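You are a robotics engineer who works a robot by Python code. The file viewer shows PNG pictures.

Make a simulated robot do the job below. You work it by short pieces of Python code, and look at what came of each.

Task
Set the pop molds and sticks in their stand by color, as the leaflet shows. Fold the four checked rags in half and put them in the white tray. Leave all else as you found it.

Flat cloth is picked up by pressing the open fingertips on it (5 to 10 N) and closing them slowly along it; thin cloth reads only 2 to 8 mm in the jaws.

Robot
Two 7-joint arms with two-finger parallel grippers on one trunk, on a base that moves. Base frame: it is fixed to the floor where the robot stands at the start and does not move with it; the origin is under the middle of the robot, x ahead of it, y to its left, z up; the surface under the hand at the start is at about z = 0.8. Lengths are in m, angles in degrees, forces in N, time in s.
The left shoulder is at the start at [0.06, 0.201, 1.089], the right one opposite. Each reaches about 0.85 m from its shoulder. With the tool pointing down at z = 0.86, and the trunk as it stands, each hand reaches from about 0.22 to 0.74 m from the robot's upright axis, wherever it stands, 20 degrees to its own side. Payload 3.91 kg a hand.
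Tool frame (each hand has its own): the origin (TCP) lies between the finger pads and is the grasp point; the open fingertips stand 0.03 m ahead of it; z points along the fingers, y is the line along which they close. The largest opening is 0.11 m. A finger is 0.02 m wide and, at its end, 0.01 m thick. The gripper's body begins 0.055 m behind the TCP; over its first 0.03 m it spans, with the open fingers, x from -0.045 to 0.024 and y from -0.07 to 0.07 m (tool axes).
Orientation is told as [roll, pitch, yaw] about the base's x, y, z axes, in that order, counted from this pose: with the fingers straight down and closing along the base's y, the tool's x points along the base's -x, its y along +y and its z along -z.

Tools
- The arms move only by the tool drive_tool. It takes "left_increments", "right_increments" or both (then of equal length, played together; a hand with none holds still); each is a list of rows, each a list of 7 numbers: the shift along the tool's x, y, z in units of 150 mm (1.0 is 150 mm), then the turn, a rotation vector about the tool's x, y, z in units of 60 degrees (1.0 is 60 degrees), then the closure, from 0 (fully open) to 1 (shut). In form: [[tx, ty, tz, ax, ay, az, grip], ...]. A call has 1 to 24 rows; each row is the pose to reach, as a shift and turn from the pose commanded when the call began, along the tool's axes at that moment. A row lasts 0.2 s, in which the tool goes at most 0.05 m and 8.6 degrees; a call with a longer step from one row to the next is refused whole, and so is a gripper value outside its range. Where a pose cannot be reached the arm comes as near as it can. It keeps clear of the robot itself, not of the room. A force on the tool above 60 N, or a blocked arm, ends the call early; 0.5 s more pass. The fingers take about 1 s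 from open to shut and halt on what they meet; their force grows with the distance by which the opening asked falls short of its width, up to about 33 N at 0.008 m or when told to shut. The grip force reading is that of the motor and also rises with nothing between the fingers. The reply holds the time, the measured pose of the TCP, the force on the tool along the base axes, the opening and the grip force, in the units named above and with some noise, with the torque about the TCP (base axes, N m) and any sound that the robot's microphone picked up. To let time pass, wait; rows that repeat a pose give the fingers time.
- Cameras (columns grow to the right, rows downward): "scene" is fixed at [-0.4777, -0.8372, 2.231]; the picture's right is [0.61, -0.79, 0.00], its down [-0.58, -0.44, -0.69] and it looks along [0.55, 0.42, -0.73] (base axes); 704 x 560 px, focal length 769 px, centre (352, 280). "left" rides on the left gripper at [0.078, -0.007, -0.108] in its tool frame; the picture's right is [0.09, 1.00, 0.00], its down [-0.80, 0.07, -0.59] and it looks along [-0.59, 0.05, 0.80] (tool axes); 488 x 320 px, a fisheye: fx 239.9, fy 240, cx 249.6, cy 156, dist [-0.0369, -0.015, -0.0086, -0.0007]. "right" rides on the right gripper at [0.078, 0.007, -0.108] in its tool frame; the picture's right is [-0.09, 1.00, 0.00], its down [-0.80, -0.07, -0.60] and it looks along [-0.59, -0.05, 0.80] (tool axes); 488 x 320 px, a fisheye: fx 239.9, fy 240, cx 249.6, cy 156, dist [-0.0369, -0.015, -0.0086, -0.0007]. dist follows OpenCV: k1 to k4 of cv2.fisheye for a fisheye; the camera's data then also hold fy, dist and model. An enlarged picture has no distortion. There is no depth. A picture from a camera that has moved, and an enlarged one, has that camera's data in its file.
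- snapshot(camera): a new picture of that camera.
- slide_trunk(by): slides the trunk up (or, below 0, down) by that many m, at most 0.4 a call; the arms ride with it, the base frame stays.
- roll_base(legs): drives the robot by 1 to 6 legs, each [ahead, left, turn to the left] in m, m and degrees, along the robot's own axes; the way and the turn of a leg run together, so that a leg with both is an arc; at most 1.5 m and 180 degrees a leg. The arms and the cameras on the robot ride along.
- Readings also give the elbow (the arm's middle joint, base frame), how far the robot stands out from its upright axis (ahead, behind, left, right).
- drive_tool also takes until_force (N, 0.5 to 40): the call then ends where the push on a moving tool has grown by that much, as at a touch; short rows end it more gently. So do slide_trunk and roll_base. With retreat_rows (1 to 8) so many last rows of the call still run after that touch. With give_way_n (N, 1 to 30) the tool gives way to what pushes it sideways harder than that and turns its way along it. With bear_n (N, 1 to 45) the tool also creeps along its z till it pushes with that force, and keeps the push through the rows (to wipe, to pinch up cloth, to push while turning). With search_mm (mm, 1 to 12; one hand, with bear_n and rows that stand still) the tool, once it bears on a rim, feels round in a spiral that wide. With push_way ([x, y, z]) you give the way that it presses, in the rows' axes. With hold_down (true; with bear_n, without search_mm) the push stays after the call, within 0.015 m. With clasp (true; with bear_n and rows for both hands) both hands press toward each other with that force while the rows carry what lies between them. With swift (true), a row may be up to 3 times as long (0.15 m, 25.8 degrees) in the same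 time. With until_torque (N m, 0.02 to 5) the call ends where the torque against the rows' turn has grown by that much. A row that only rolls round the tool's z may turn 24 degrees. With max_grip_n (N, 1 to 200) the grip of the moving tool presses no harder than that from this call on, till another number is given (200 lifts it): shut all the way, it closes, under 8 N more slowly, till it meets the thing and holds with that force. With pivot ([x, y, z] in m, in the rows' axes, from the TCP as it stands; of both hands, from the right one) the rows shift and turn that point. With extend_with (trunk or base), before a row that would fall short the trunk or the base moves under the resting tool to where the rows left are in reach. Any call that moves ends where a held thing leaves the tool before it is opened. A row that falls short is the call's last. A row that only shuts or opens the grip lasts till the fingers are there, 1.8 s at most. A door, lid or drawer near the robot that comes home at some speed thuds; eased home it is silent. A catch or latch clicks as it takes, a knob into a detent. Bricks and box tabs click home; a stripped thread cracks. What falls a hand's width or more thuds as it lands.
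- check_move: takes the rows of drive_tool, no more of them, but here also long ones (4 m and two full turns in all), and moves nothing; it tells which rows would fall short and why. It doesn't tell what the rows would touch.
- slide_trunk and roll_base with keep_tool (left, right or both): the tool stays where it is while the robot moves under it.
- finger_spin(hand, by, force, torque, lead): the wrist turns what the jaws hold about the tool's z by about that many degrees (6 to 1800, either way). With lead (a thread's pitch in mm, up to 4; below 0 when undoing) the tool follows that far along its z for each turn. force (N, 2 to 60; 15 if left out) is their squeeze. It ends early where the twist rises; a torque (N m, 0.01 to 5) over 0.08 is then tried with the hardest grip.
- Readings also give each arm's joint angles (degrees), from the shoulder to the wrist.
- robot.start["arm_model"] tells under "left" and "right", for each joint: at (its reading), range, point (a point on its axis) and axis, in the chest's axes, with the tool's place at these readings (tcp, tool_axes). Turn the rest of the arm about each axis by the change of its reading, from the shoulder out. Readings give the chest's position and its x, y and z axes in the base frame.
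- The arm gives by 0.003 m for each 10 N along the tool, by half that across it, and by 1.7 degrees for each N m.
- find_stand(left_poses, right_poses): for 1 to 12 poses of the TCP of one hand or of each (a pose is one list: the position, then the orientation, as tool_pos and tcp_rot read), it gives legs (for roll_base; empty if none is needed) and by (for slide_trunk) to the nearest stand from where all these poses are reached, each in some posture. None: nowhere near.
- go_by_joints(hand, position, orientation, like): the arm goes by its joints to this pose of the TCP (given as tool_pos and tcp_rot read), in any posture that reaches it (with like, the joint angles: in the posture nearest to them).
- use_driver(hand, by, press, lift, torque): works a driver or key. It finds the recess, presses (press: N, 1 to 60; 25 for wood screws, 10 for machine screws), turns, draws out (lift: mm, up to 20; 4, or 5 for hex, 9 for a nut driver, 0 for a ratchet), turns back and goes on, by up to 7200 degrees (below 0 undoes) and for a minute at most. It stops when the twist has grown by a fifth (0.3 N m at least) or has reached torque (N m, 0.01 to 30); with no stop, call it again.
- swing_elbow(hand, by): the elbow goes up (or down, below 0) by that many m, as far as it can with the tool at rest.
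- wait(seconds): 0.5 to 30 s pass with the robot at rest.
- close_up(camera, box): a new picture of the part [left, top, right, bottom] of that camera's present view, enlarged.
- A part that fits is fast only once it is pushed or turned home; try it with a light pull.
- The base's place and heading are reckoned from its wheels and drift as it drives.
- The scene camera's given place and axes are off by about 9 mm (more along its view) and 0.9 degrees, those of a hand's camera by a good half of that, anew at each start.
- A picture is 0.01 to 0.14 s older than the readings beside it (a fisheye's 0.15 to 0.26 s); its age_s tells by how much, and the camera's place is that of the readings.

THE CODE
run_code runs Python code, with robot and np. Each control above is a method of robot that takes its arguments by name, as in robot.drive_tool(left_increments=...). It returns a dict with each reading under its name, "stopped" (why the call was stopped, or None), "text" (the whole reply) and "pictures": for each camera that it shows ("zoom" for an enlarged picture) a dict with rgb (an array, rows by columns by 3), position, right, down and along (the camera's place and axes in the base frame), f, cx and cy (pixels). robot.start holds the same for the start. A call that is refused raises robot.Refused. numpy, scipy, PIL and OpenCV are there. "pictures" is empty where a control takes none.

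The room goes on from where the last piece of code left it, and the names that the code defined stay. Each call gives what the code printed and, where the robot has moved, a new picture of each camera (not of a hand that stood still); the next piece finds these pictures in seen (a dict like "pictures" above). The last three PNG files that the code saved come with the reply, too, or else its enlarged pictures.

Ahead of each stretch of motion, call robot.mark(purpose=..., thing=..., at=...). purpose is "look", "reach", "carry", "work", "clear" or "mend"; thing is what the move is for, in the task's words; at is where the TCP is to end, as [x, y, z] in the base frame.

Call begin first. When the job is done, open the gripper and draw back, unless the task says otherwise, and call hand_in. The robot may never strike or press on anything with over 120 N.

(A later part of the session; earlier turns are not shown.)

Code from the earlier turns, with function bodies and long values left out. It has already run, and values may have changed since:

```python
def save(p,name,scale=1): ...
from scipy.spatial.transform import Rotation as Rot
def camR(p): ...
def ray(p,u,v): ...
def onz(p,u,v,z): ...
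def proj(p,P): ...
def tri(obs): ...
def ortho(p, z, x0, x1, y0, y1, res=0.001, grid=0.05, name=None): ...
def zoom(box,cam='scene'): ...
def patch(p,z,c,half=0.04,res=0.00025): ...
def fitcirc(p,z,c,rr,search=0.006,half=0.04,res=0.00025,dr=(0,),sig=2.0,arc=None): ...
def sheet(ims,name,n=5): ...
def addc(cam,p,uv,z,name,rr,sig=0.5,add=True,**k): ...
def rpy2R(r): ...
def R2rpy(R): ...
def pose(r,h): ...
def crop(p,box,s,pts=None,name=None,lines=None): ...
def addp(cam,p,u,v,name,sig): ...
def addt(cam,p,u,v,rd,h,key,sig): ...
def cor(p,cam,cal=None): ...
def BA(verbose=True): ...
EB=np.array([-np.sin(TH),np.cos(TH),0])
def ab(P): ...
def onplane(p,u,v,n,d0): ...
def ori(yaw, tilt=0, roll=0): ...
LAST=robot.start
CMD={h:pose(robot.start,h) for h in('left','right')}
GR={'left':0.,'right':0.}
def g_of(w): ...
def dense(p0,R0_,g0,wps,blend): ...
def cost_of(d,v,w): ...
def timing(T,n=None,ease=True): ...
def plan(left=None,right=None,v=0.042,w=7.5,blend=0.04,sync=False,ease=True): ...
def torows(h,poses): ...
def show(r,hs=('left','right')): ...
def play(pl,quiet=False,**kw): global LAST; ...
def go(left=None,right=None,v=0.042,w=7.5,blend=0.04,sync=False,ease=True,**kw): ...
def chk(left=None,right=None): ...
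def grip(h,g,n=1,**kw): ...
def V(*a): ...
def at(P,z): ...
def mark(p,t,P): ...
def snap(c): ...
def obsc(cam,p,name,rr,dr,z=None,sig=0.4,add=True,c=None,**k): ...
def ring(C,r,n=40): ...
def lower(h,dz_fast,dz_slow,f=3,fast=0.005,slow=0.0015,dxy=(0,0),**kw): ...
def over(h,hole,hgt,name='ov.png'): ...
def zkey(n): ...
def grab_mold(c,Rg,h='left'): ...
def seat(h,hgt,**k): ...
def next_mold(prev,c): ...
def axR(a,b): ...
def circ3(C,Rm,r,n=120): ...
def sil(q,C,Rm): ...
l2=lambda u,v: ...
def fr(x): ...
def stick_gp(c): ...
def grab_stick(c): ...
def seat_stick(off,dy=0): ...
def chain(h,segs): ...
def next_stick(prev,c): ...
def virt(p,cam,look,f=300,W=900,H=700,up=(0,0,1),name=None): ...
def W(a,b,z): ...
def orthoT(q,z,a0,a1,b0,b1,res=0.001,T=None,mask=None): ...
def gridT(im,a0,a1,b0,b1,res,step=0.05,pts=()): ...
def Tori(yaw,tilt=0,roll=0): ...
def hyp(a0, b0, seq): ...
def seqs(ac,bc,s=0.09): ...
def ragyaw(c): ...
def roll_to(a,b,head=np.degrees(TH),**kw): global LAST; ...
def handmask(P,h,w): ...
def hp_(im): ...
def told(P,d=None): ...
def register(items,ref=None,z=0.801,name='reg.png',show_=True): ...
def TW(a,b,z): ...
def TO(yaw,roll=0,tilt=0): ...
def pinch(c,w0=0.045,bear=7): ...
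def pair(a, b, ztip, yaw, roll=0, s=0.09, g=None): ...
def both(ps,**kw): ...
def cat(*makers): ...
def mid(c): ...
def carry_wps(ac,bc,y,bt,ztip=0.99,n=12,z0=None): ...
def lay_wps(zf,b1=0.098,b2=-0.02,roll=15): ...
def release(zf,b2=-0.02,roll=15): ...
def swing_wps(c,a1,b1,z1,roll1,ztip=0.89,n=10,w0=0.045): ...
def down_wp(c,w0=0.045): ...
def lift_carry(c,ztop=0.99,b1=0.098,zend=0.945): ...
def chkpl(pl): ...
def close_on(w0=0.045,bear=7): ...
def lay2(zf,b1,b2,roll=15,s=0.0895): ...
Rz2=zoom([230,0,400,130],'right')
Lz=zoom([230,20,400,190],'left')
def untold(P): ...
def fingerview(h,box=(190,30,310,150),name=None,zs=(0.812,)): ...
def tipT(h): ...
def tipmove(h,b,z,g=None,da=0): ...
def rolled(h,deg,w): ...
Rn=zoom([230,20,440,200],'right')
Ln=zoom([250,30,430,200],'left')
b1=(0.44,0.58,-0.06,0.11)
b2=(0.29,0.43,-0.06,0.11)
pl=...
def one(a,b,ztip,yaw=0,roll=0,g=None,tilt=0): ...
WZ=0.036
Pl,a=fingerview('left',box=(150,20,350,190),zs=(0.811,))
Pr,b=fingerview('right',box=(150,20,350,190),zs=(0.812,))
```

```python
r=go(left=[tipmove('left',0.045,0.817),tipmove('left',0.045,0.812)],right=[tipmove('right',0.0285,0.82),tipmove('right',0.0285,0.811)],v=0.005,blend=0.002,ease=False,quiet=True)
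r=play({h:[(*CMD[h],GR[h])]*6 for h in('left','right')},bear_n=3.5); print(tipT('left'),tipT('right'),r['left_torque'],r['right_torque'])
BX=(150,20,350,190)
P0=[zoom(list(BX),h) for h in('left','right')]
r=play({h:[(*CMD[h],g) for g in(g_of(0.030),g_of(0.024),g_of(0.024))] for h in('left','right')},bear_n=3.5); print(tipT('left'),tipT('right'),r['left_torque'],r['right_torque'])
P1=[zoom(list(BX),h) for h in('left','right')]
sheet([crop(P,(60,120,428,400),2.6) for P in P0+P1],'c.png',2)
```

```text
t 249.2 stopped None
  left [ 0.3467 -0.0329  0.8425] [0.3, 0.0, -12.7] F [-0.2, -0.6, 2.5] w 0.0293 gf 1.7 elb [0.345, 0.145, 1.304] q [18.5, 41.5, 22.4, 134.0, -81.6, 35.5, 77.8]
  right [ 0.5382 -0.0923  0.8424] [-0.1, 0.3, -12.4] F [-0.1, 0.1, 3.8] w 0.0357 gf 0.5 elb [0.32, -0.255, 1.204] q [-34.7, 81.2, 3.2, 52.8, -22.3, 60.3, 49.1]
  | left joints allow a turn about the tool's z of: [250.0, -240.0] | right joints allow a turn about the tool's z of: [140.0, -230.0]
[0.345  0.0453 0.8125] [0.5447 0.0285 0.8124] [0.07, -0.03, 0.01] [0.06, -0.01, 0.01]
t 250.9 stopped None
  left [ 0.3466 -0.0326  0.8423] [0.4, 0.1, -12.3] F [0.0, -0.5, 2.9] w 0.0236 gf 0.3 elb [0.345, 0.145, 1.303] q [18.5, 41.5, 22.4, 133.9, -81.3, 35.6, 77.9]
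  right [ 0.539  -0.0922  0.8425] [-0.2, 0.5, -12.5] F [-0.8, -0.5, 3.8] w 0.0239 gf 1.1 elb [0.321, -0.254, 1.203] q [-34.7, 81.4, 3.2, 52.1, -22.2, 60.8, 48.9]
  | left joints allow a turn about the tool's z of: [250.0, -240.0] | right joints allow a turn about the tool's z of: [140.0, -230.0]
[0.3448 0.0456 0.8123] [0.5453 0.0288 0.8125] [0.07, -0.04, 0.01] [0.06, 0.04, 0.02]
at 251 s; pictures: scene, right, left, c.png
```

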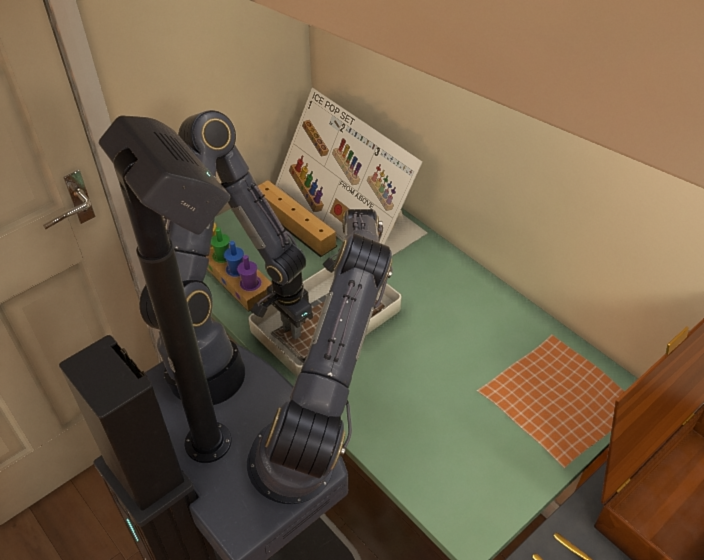

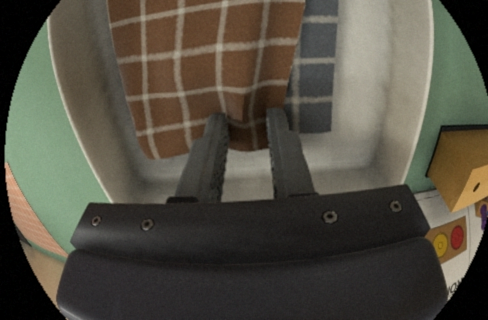

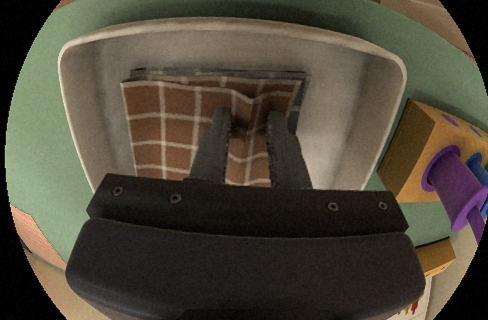

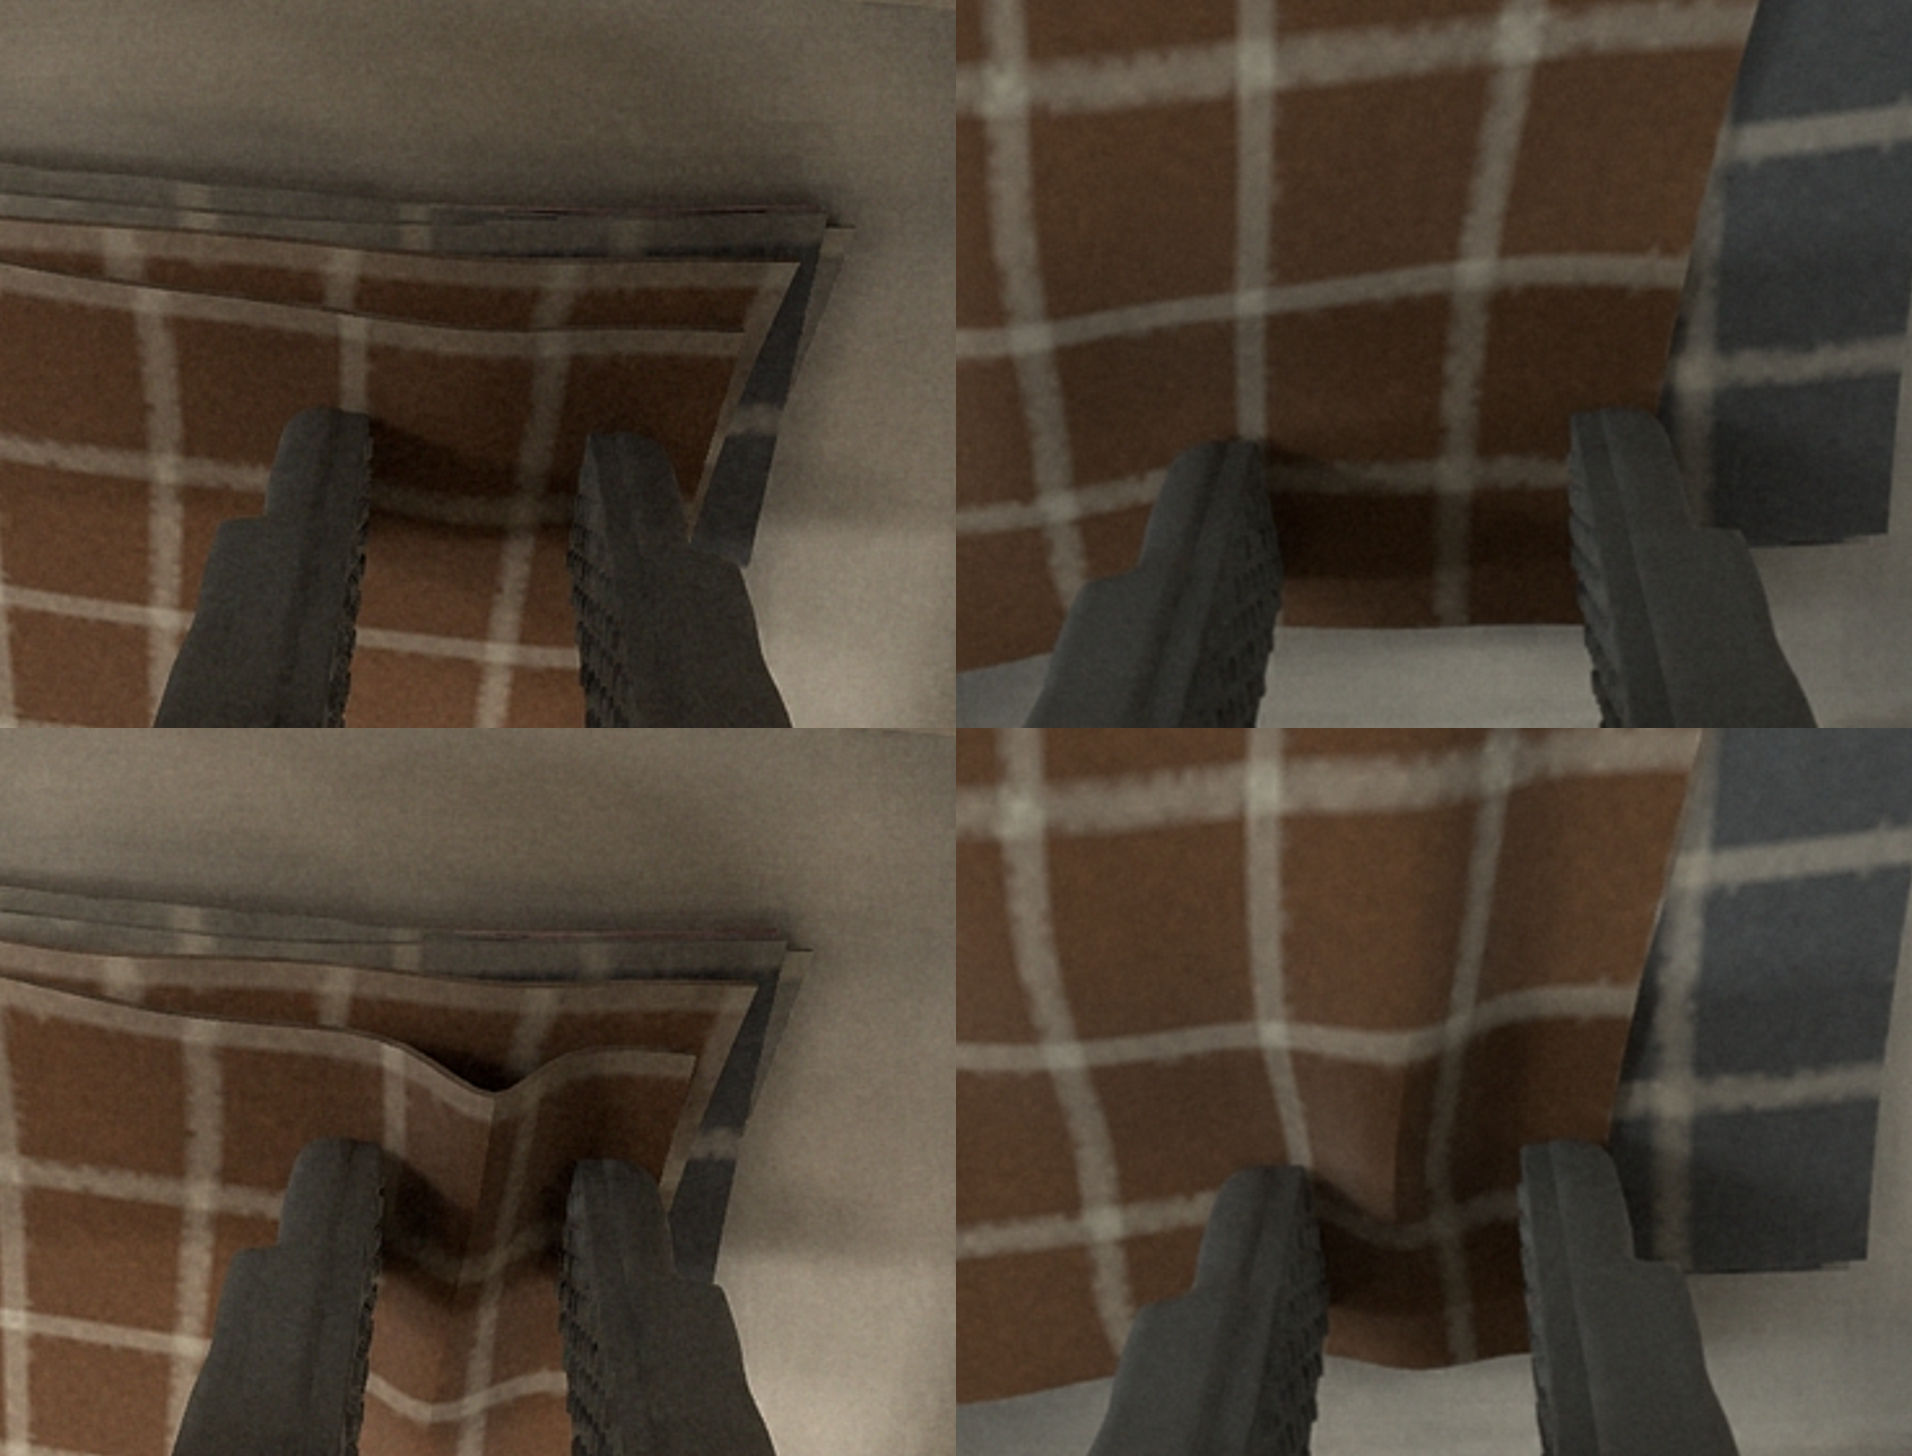

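```python
sh=dict(left=0.007,right=0.004)
pl={h:[(CMD[h][0]+EB*sh[h]*f,CMD[h][1],g) for f,g in((0.0,g_of(0.017)),(0.3,g_of(0.017)),(0.6,1.0),(1.0,1.0),(1.0,1.0),(1.0,1.0))] for h in sh}
r=play(pl,bear_n=3.5); print(tipT('left'),tipT('right'))
P1=[zoom(list(BX),h) for h in('left','right')]
sheet([crop(P,(60,120,428,400),2.6) for P in P1],'c.png',2)
```

```text
t 252.9 stopped None
  left [ 0.3482 -0.0262  0.8422] [0.4, 0.2, -12.5] F [-0.1, -0.7, 2.8] w 0.0027 gf 7.4 elb [0.342, 0.15, 1.305] q [19.6, 40.9, 22.0, 133.9, -81.1, 35.2, 76.0]
  right [ 0.5393 -0.0889  0.8428] [-0.5, 0.2, -12.5] F [-0.7, -1.3, 3.6] w 0.0027 gf 27.9 elb [0.32, -0.251, 1.202] q [-35.2, 81.8, 3.0, 51.5, -22.2, 61.1, 49.4]
  | left joints allow a turn about the tool's z of: [250.0, -240.0] | right joints allow a turn about the tool's z of: [140.0, -230.0]
[0.3449 0.0522 0.8122] [0.5451 0.0319 0.8128]
at 253 s; pictures: scene, right, left, c.png
```

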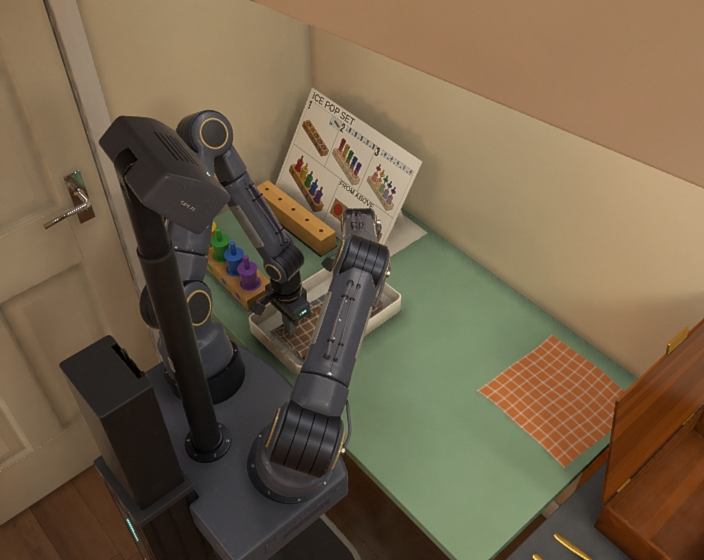

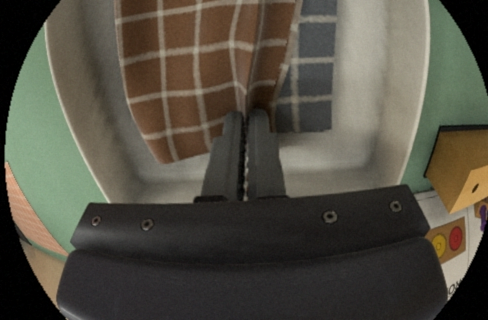

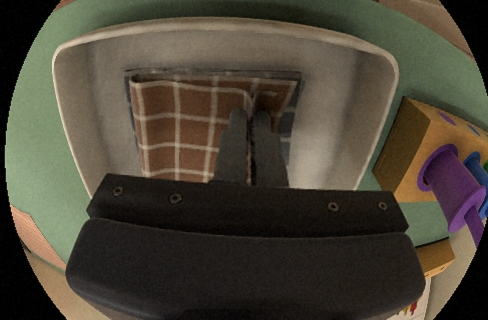

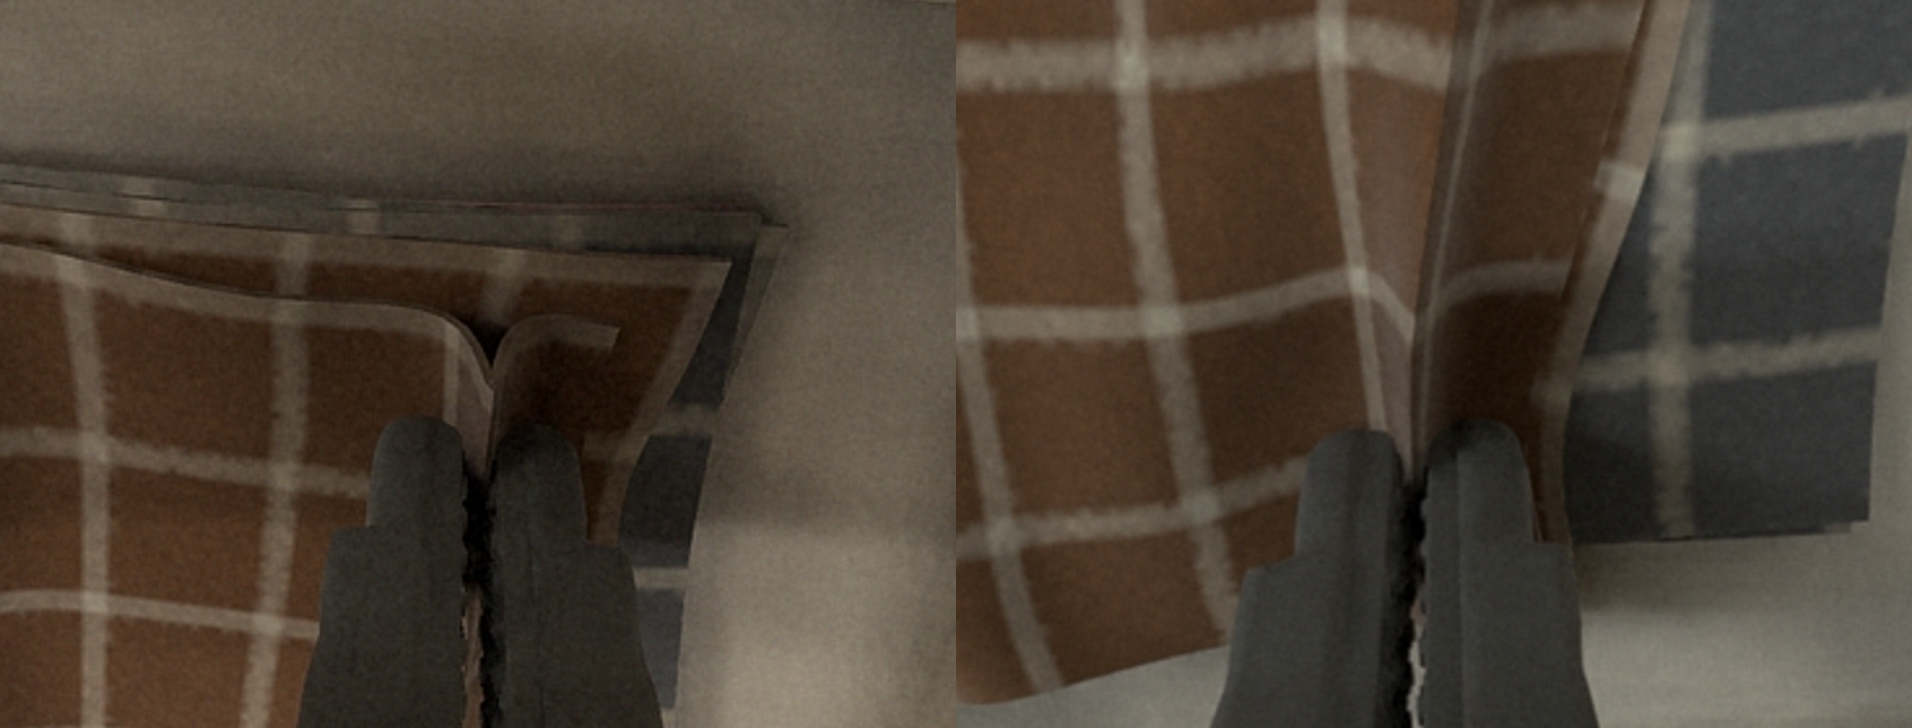

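```python
mark('mend','brown checked rag',TW(0.345,0.02,0.91))
r=go(left=[one(0.345,0.050,0.83)+(0.01,),one(0.345,0.015,0.882)],right=[one(0.545,0.031,0.83)+(0.01,),one(0.545,0.005,0.882)],v=0.012,sync=True)
Pl=zoom([170,10,400,190],'left');Pr=zoom([170,0,400,180],'right'); sheet([crop(P,(0,0,488,488),2) for P in(Pl,Pr)],'c.png'); save(zoom([240,240,410,400]),'z.png')
```

```text
t 255.0 stopped None
  left [ 0.3397 -0.0621  0.9109] [0.0, -0.1, -12.4] F [-0.2, -0.2, -0.1] w 0.0027 gf 7.9 elb [0.298, 0.146, 1.346] q [15.9, 30.9, 33.2, 133.9, -59.9, 42.6, 67.4]
  right [ 0.5331 -0.1159  0.9108] [0.5, 0.0, -12.6] F [-0.2, -0.7, -0.1] w 0.0027 gf 28.2 elb [0.303, -0.281, 1.256] q [-34.4, 70.9, 3.4, 59.5, -21.4, 63.1, 48.0]
  | left joints allow a turn about the tool's z of: [250.0, -220.0] | right joints allow a turn about the tool's z of: [150.0, -230.0]
at 255 s; pictures: scene, right, left, c.png, z.png
```

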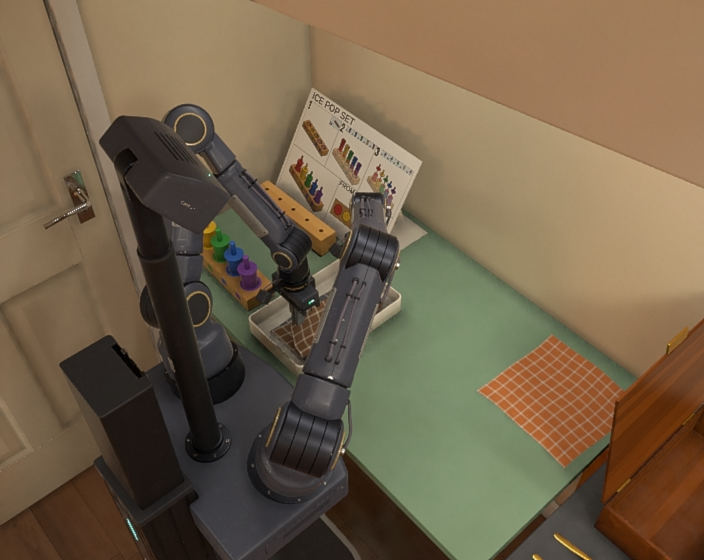

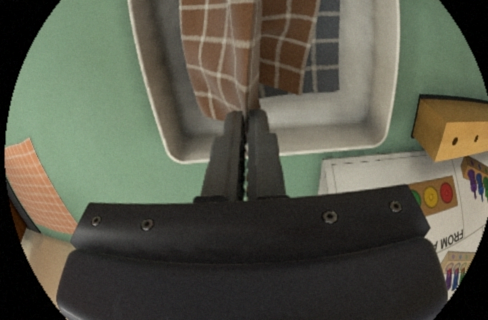

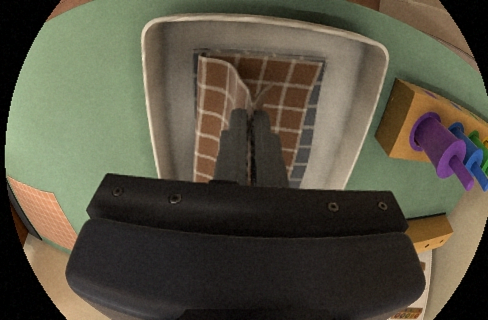

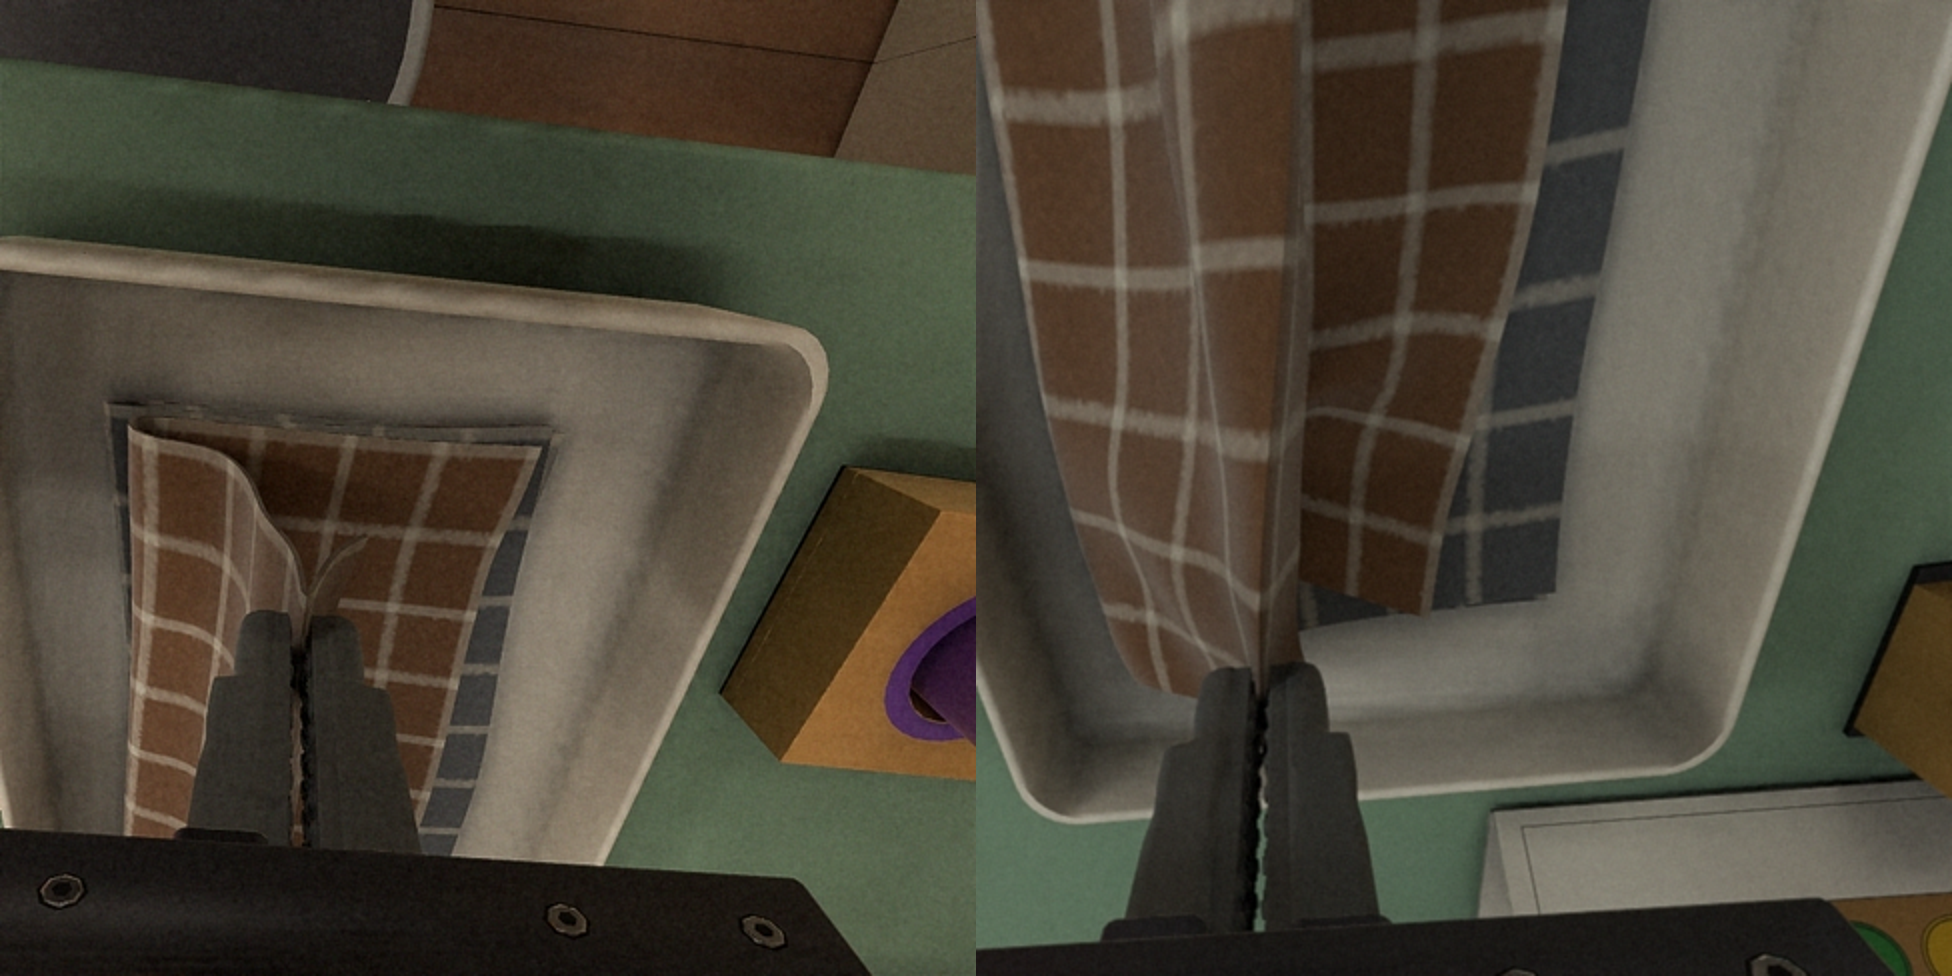

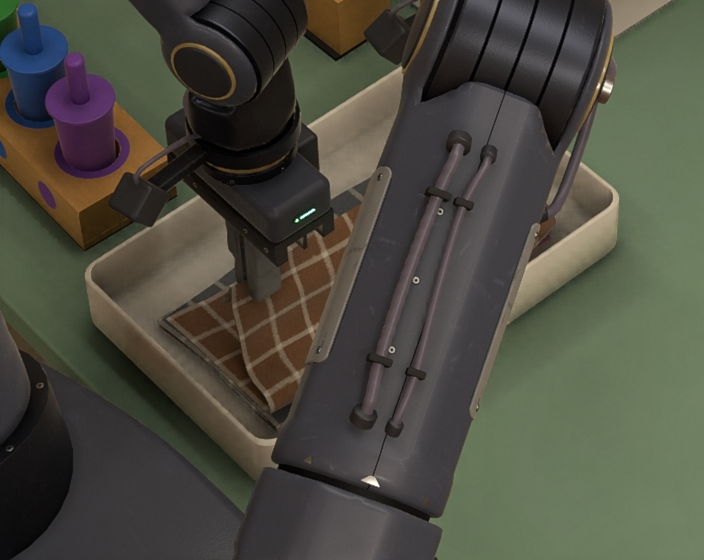

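```python
pl=both([pair(0.443,0.02,0.93,0,0,s=0.1)+(0.02,),pair(0.441,0.06,0.992,0,5,s=0.1)],v=0.014); assert chkpl(pl)
mark('mend','brown checked rag',pl['left'][-1][0])
r=play(pl)
Pl=zoom([170,0,340,150],'left');Pr=zoom([170,0,340,150],'right'); sheet([crop(P,(0,0,488,488),2) for P in(Pl,Pr)],'c.png'); save(zoom([240,220,410,390]),'z.png')
```

```text
11 rows: every row is in reach
t 258.0 stopped None
  left [ 0.3445 -0.0197  1.0208] [4.8, -0.1, -12.5] F [-0.4, -0.4, 0.1] w 0.0027 gf 7.6 elb [0.17, 0.161, 1.399] q [24.7, 7.3, 43.3, 128.9, -33.8, 59.2, 39.8]
  right [ 0.5403 -0.064   1.021 ] [5.3, -0.1, -12.3] F [0.0, -0.7, -0.4] w 0.0027 gf 28.1 elb [0.285, -0.265, 1.2769] q [-39.4, 68.0, 6.4, 46.3, -17.4, 76.5, 47.8]
  | left joints allow a turn about the tool's z of: [250.0, -130.0] | right joints allow a turn about the tool's z of: [140.0, -230.0]
at 258 s; pictures: scene, right, left, c.png, z.png
```

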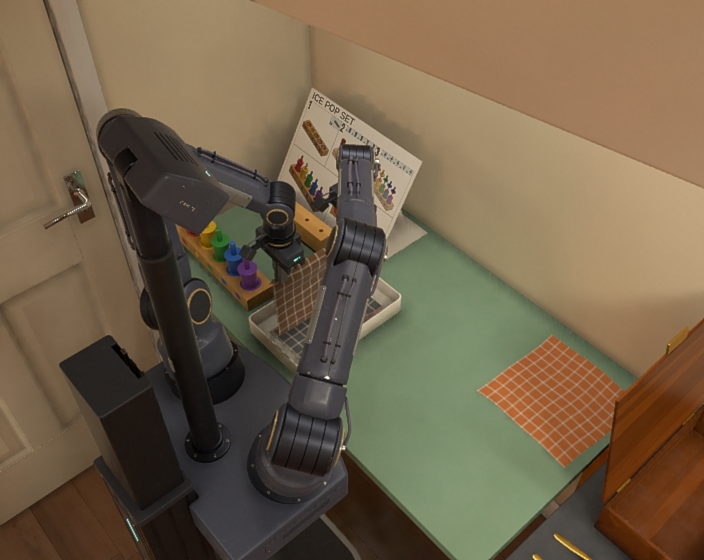

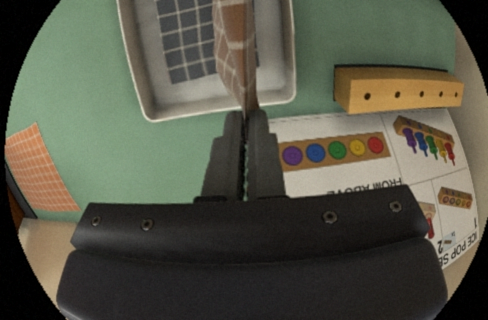

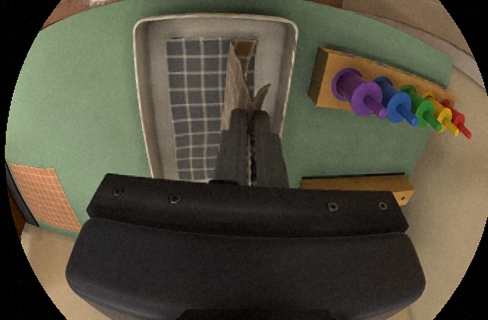

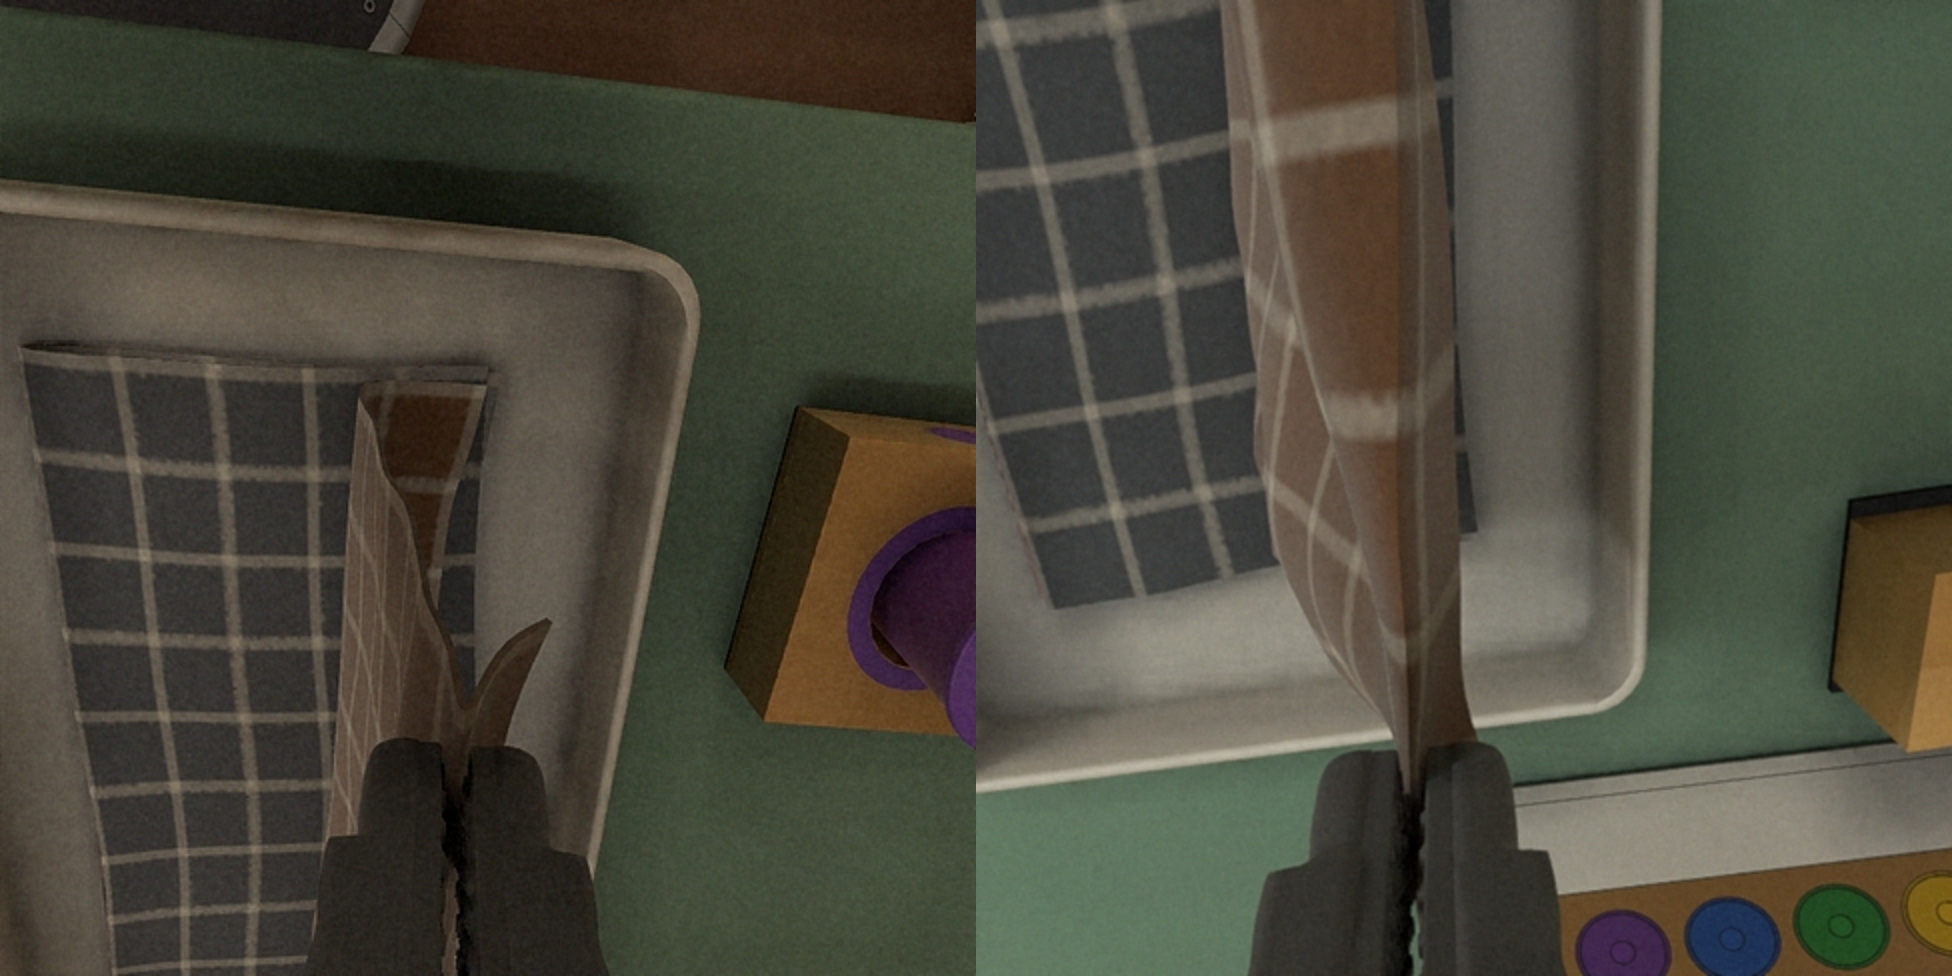

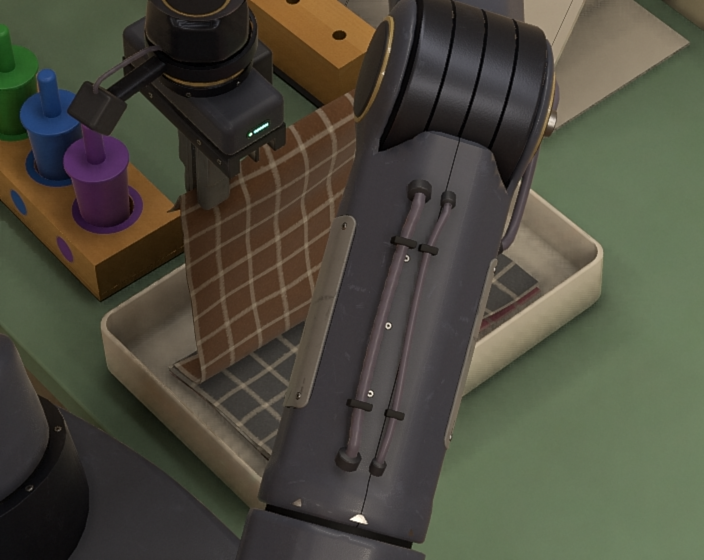

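```python
pl=both([pair(0.439,0.02,0.962,0,4,s=0.1)+(0.02,),pair(0.437,-0.042,0.897,0,0,s=0.1)],v=0.012); assert chkpl(pl)
mark('mend','brown checked rag',pair(0.437,0.065,0.814,0,0,s=0.1)[0][0])
r=play(pl)
Pl=zoom([190,10,400,190],'left');Pr=zoom([190,0,400,170],'right'); sheet([crop(P,(0,0,488,488),2) for P in(Pl,Pr)],'c.png')
b1=(0.44,0.58,-0.06,0.11); b2=(0.29,0.45,-0.06,0.11)
sheet([gridT(orthoT(cor(P,h),0.811,*bx,res=0.00025,T=told),*bx,0.00025,step=0.02) for P,h,bx in((Pl,'left',b2),(Pr,'right',b1))],'t.png',2)
```

```text
13 rows: every row is in reach
t 261.1 stopped None
  left [ 0.319  -0.116   0.9257] [-0.1, -0.2, -12.5] F [-0.4, -0.3, 0.1] w 0.0027 gf 7.3 elb [0.316, 0.114, 1.343] q [7.0, 34.8, 38.1, 131.8, -57.7, 47.3, 78.0]
  right [ 0.5154 -0.16    0.9248] [0.2, 0.0, -12.4] F [-0.1, -0.7, -0.3] w 0.0027 gf 28.6 elb [0.289, -0.311, 1.288] q [-32.2, 63.3, 1.9, 70.0, -21.2, 59.6, 46.0]
  | left joints allow a turn about the tool's z of: [260.0, -210.0] | right joints allow a turn about the tool's z of: [160.0, -240.0]
at 261 s; pictures: scene, right, left, c.png, t.png
```

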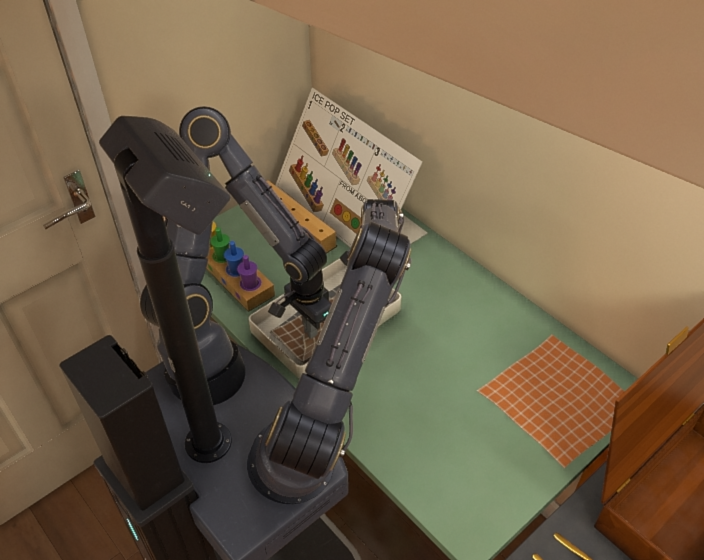

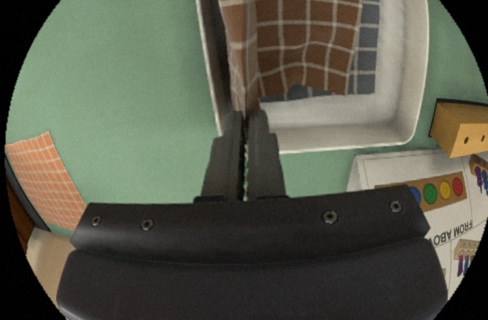

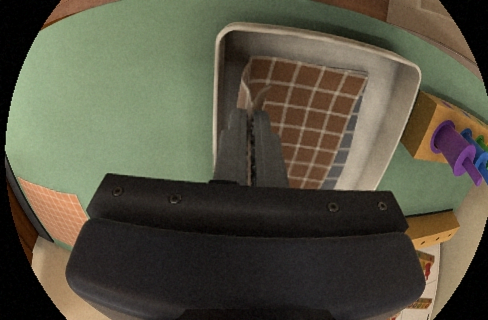

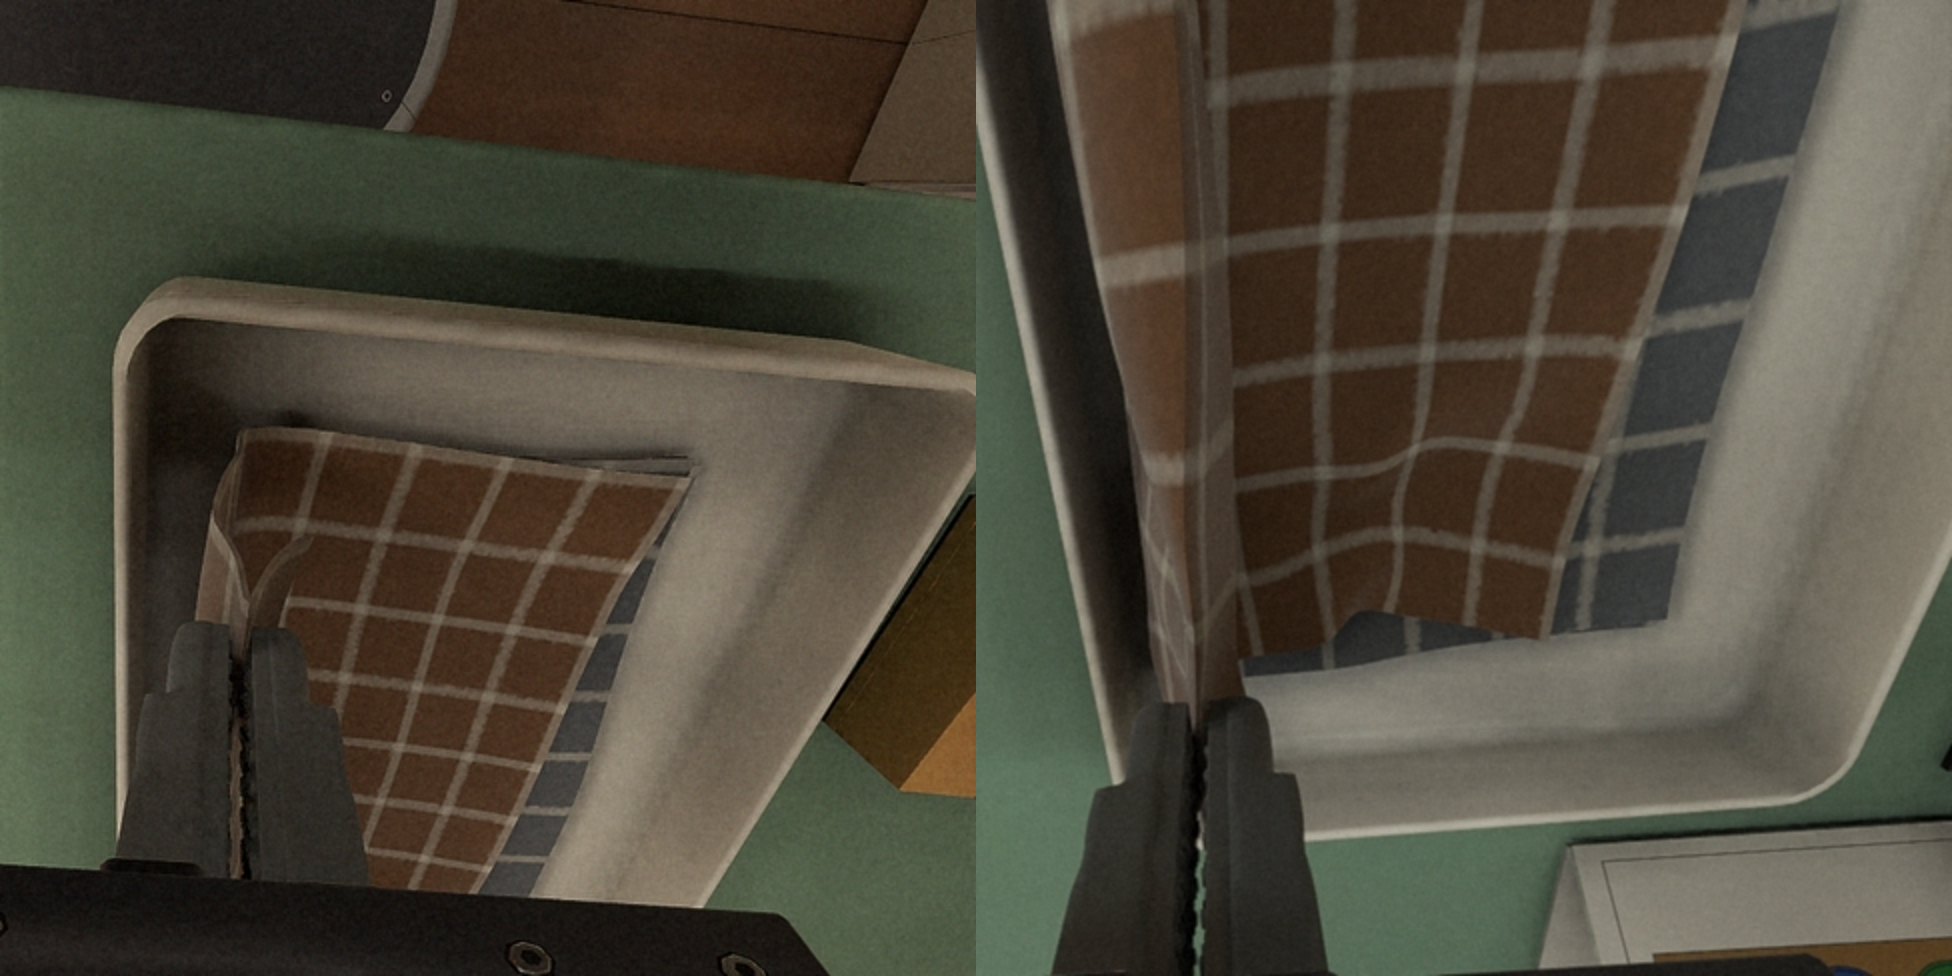

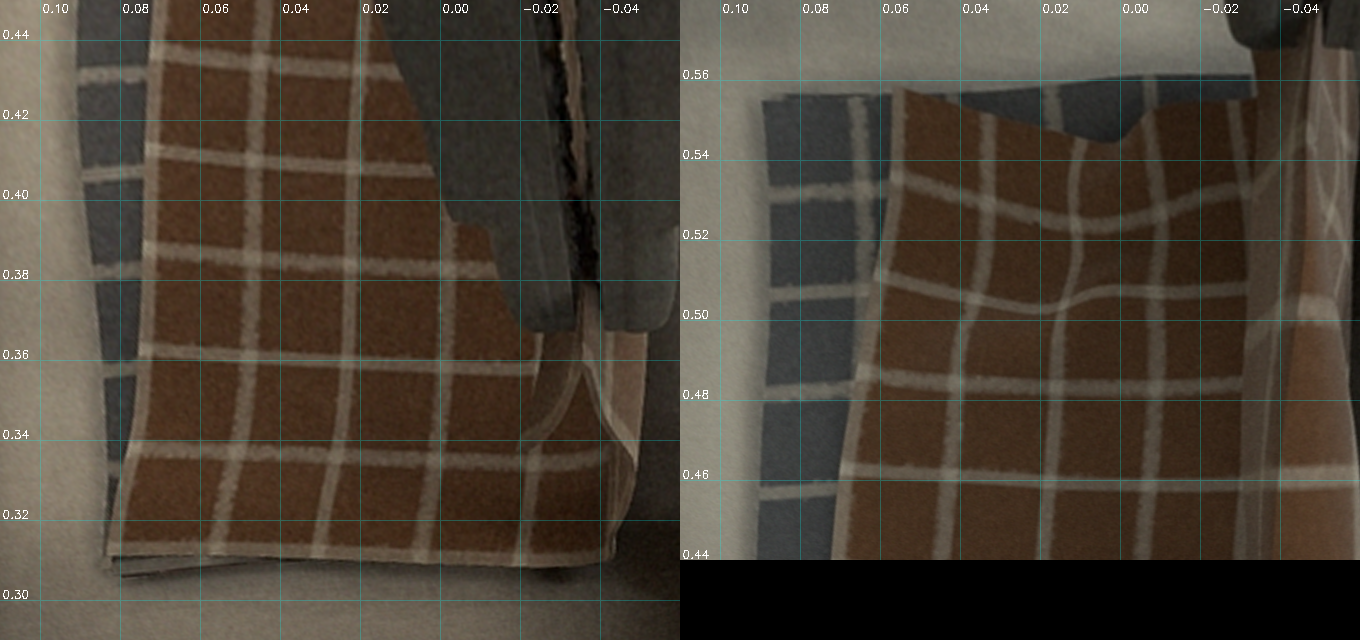

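```python
pl=plan(left=[one(0.338,0.002,0.873)+(0.02,),one(0.338,0.022,0.842)+(0.012,),one(0.338,0.028,0.817)],
        right=[one(0.538,-0.010,0.873)+(0.02,),one(0.538,0.005,0.842)+(0.012,),one(0.538,0.010,0.817)],v=0.011,sync=True)
r=play(pl); print(tipT('left'),tipT('right'))
Pl=zoom([130,20,370,190],'left');Pr=zoom([130,0,370,180],'right'); sheet([crop(P,(0,0,488,488),2) for P in(Pl,Pr)],'c.png')
```

```text
t 264.2 stopped None
  left [ 0.3356 -0.0476  0.8455] [-0.1, -0.2, -12.4] F [-0.5, -0.4, 0.2] w 0.0027 gf 7.8 elb [0.347, 0.131, 1.307] q [14.9, 41.8, 22.3, 135.4, -82.1, 35.0, 82.6]
  right [ 0.5273 -0.109   0.8456] [0.3, 0.0, -12.4] F [0.0, -0.7, 0.5] w 0.0027 gf 28.2 elb [0.317, -0.268, 1.223] q [-33.8, 77.2, 2.6, 59.9, -22.7, 56.5, 49.5]
  | left joints allow a turn about the tool's z of: [250.0, -90.0] | right joints allow a turn about the tool's z of: [150.0, -240.0]
[0.3375 0.0283 0.8155] [0.5378 0.0101 0.8156]
at 264 s; pictures: scene, right, left, c.png
```

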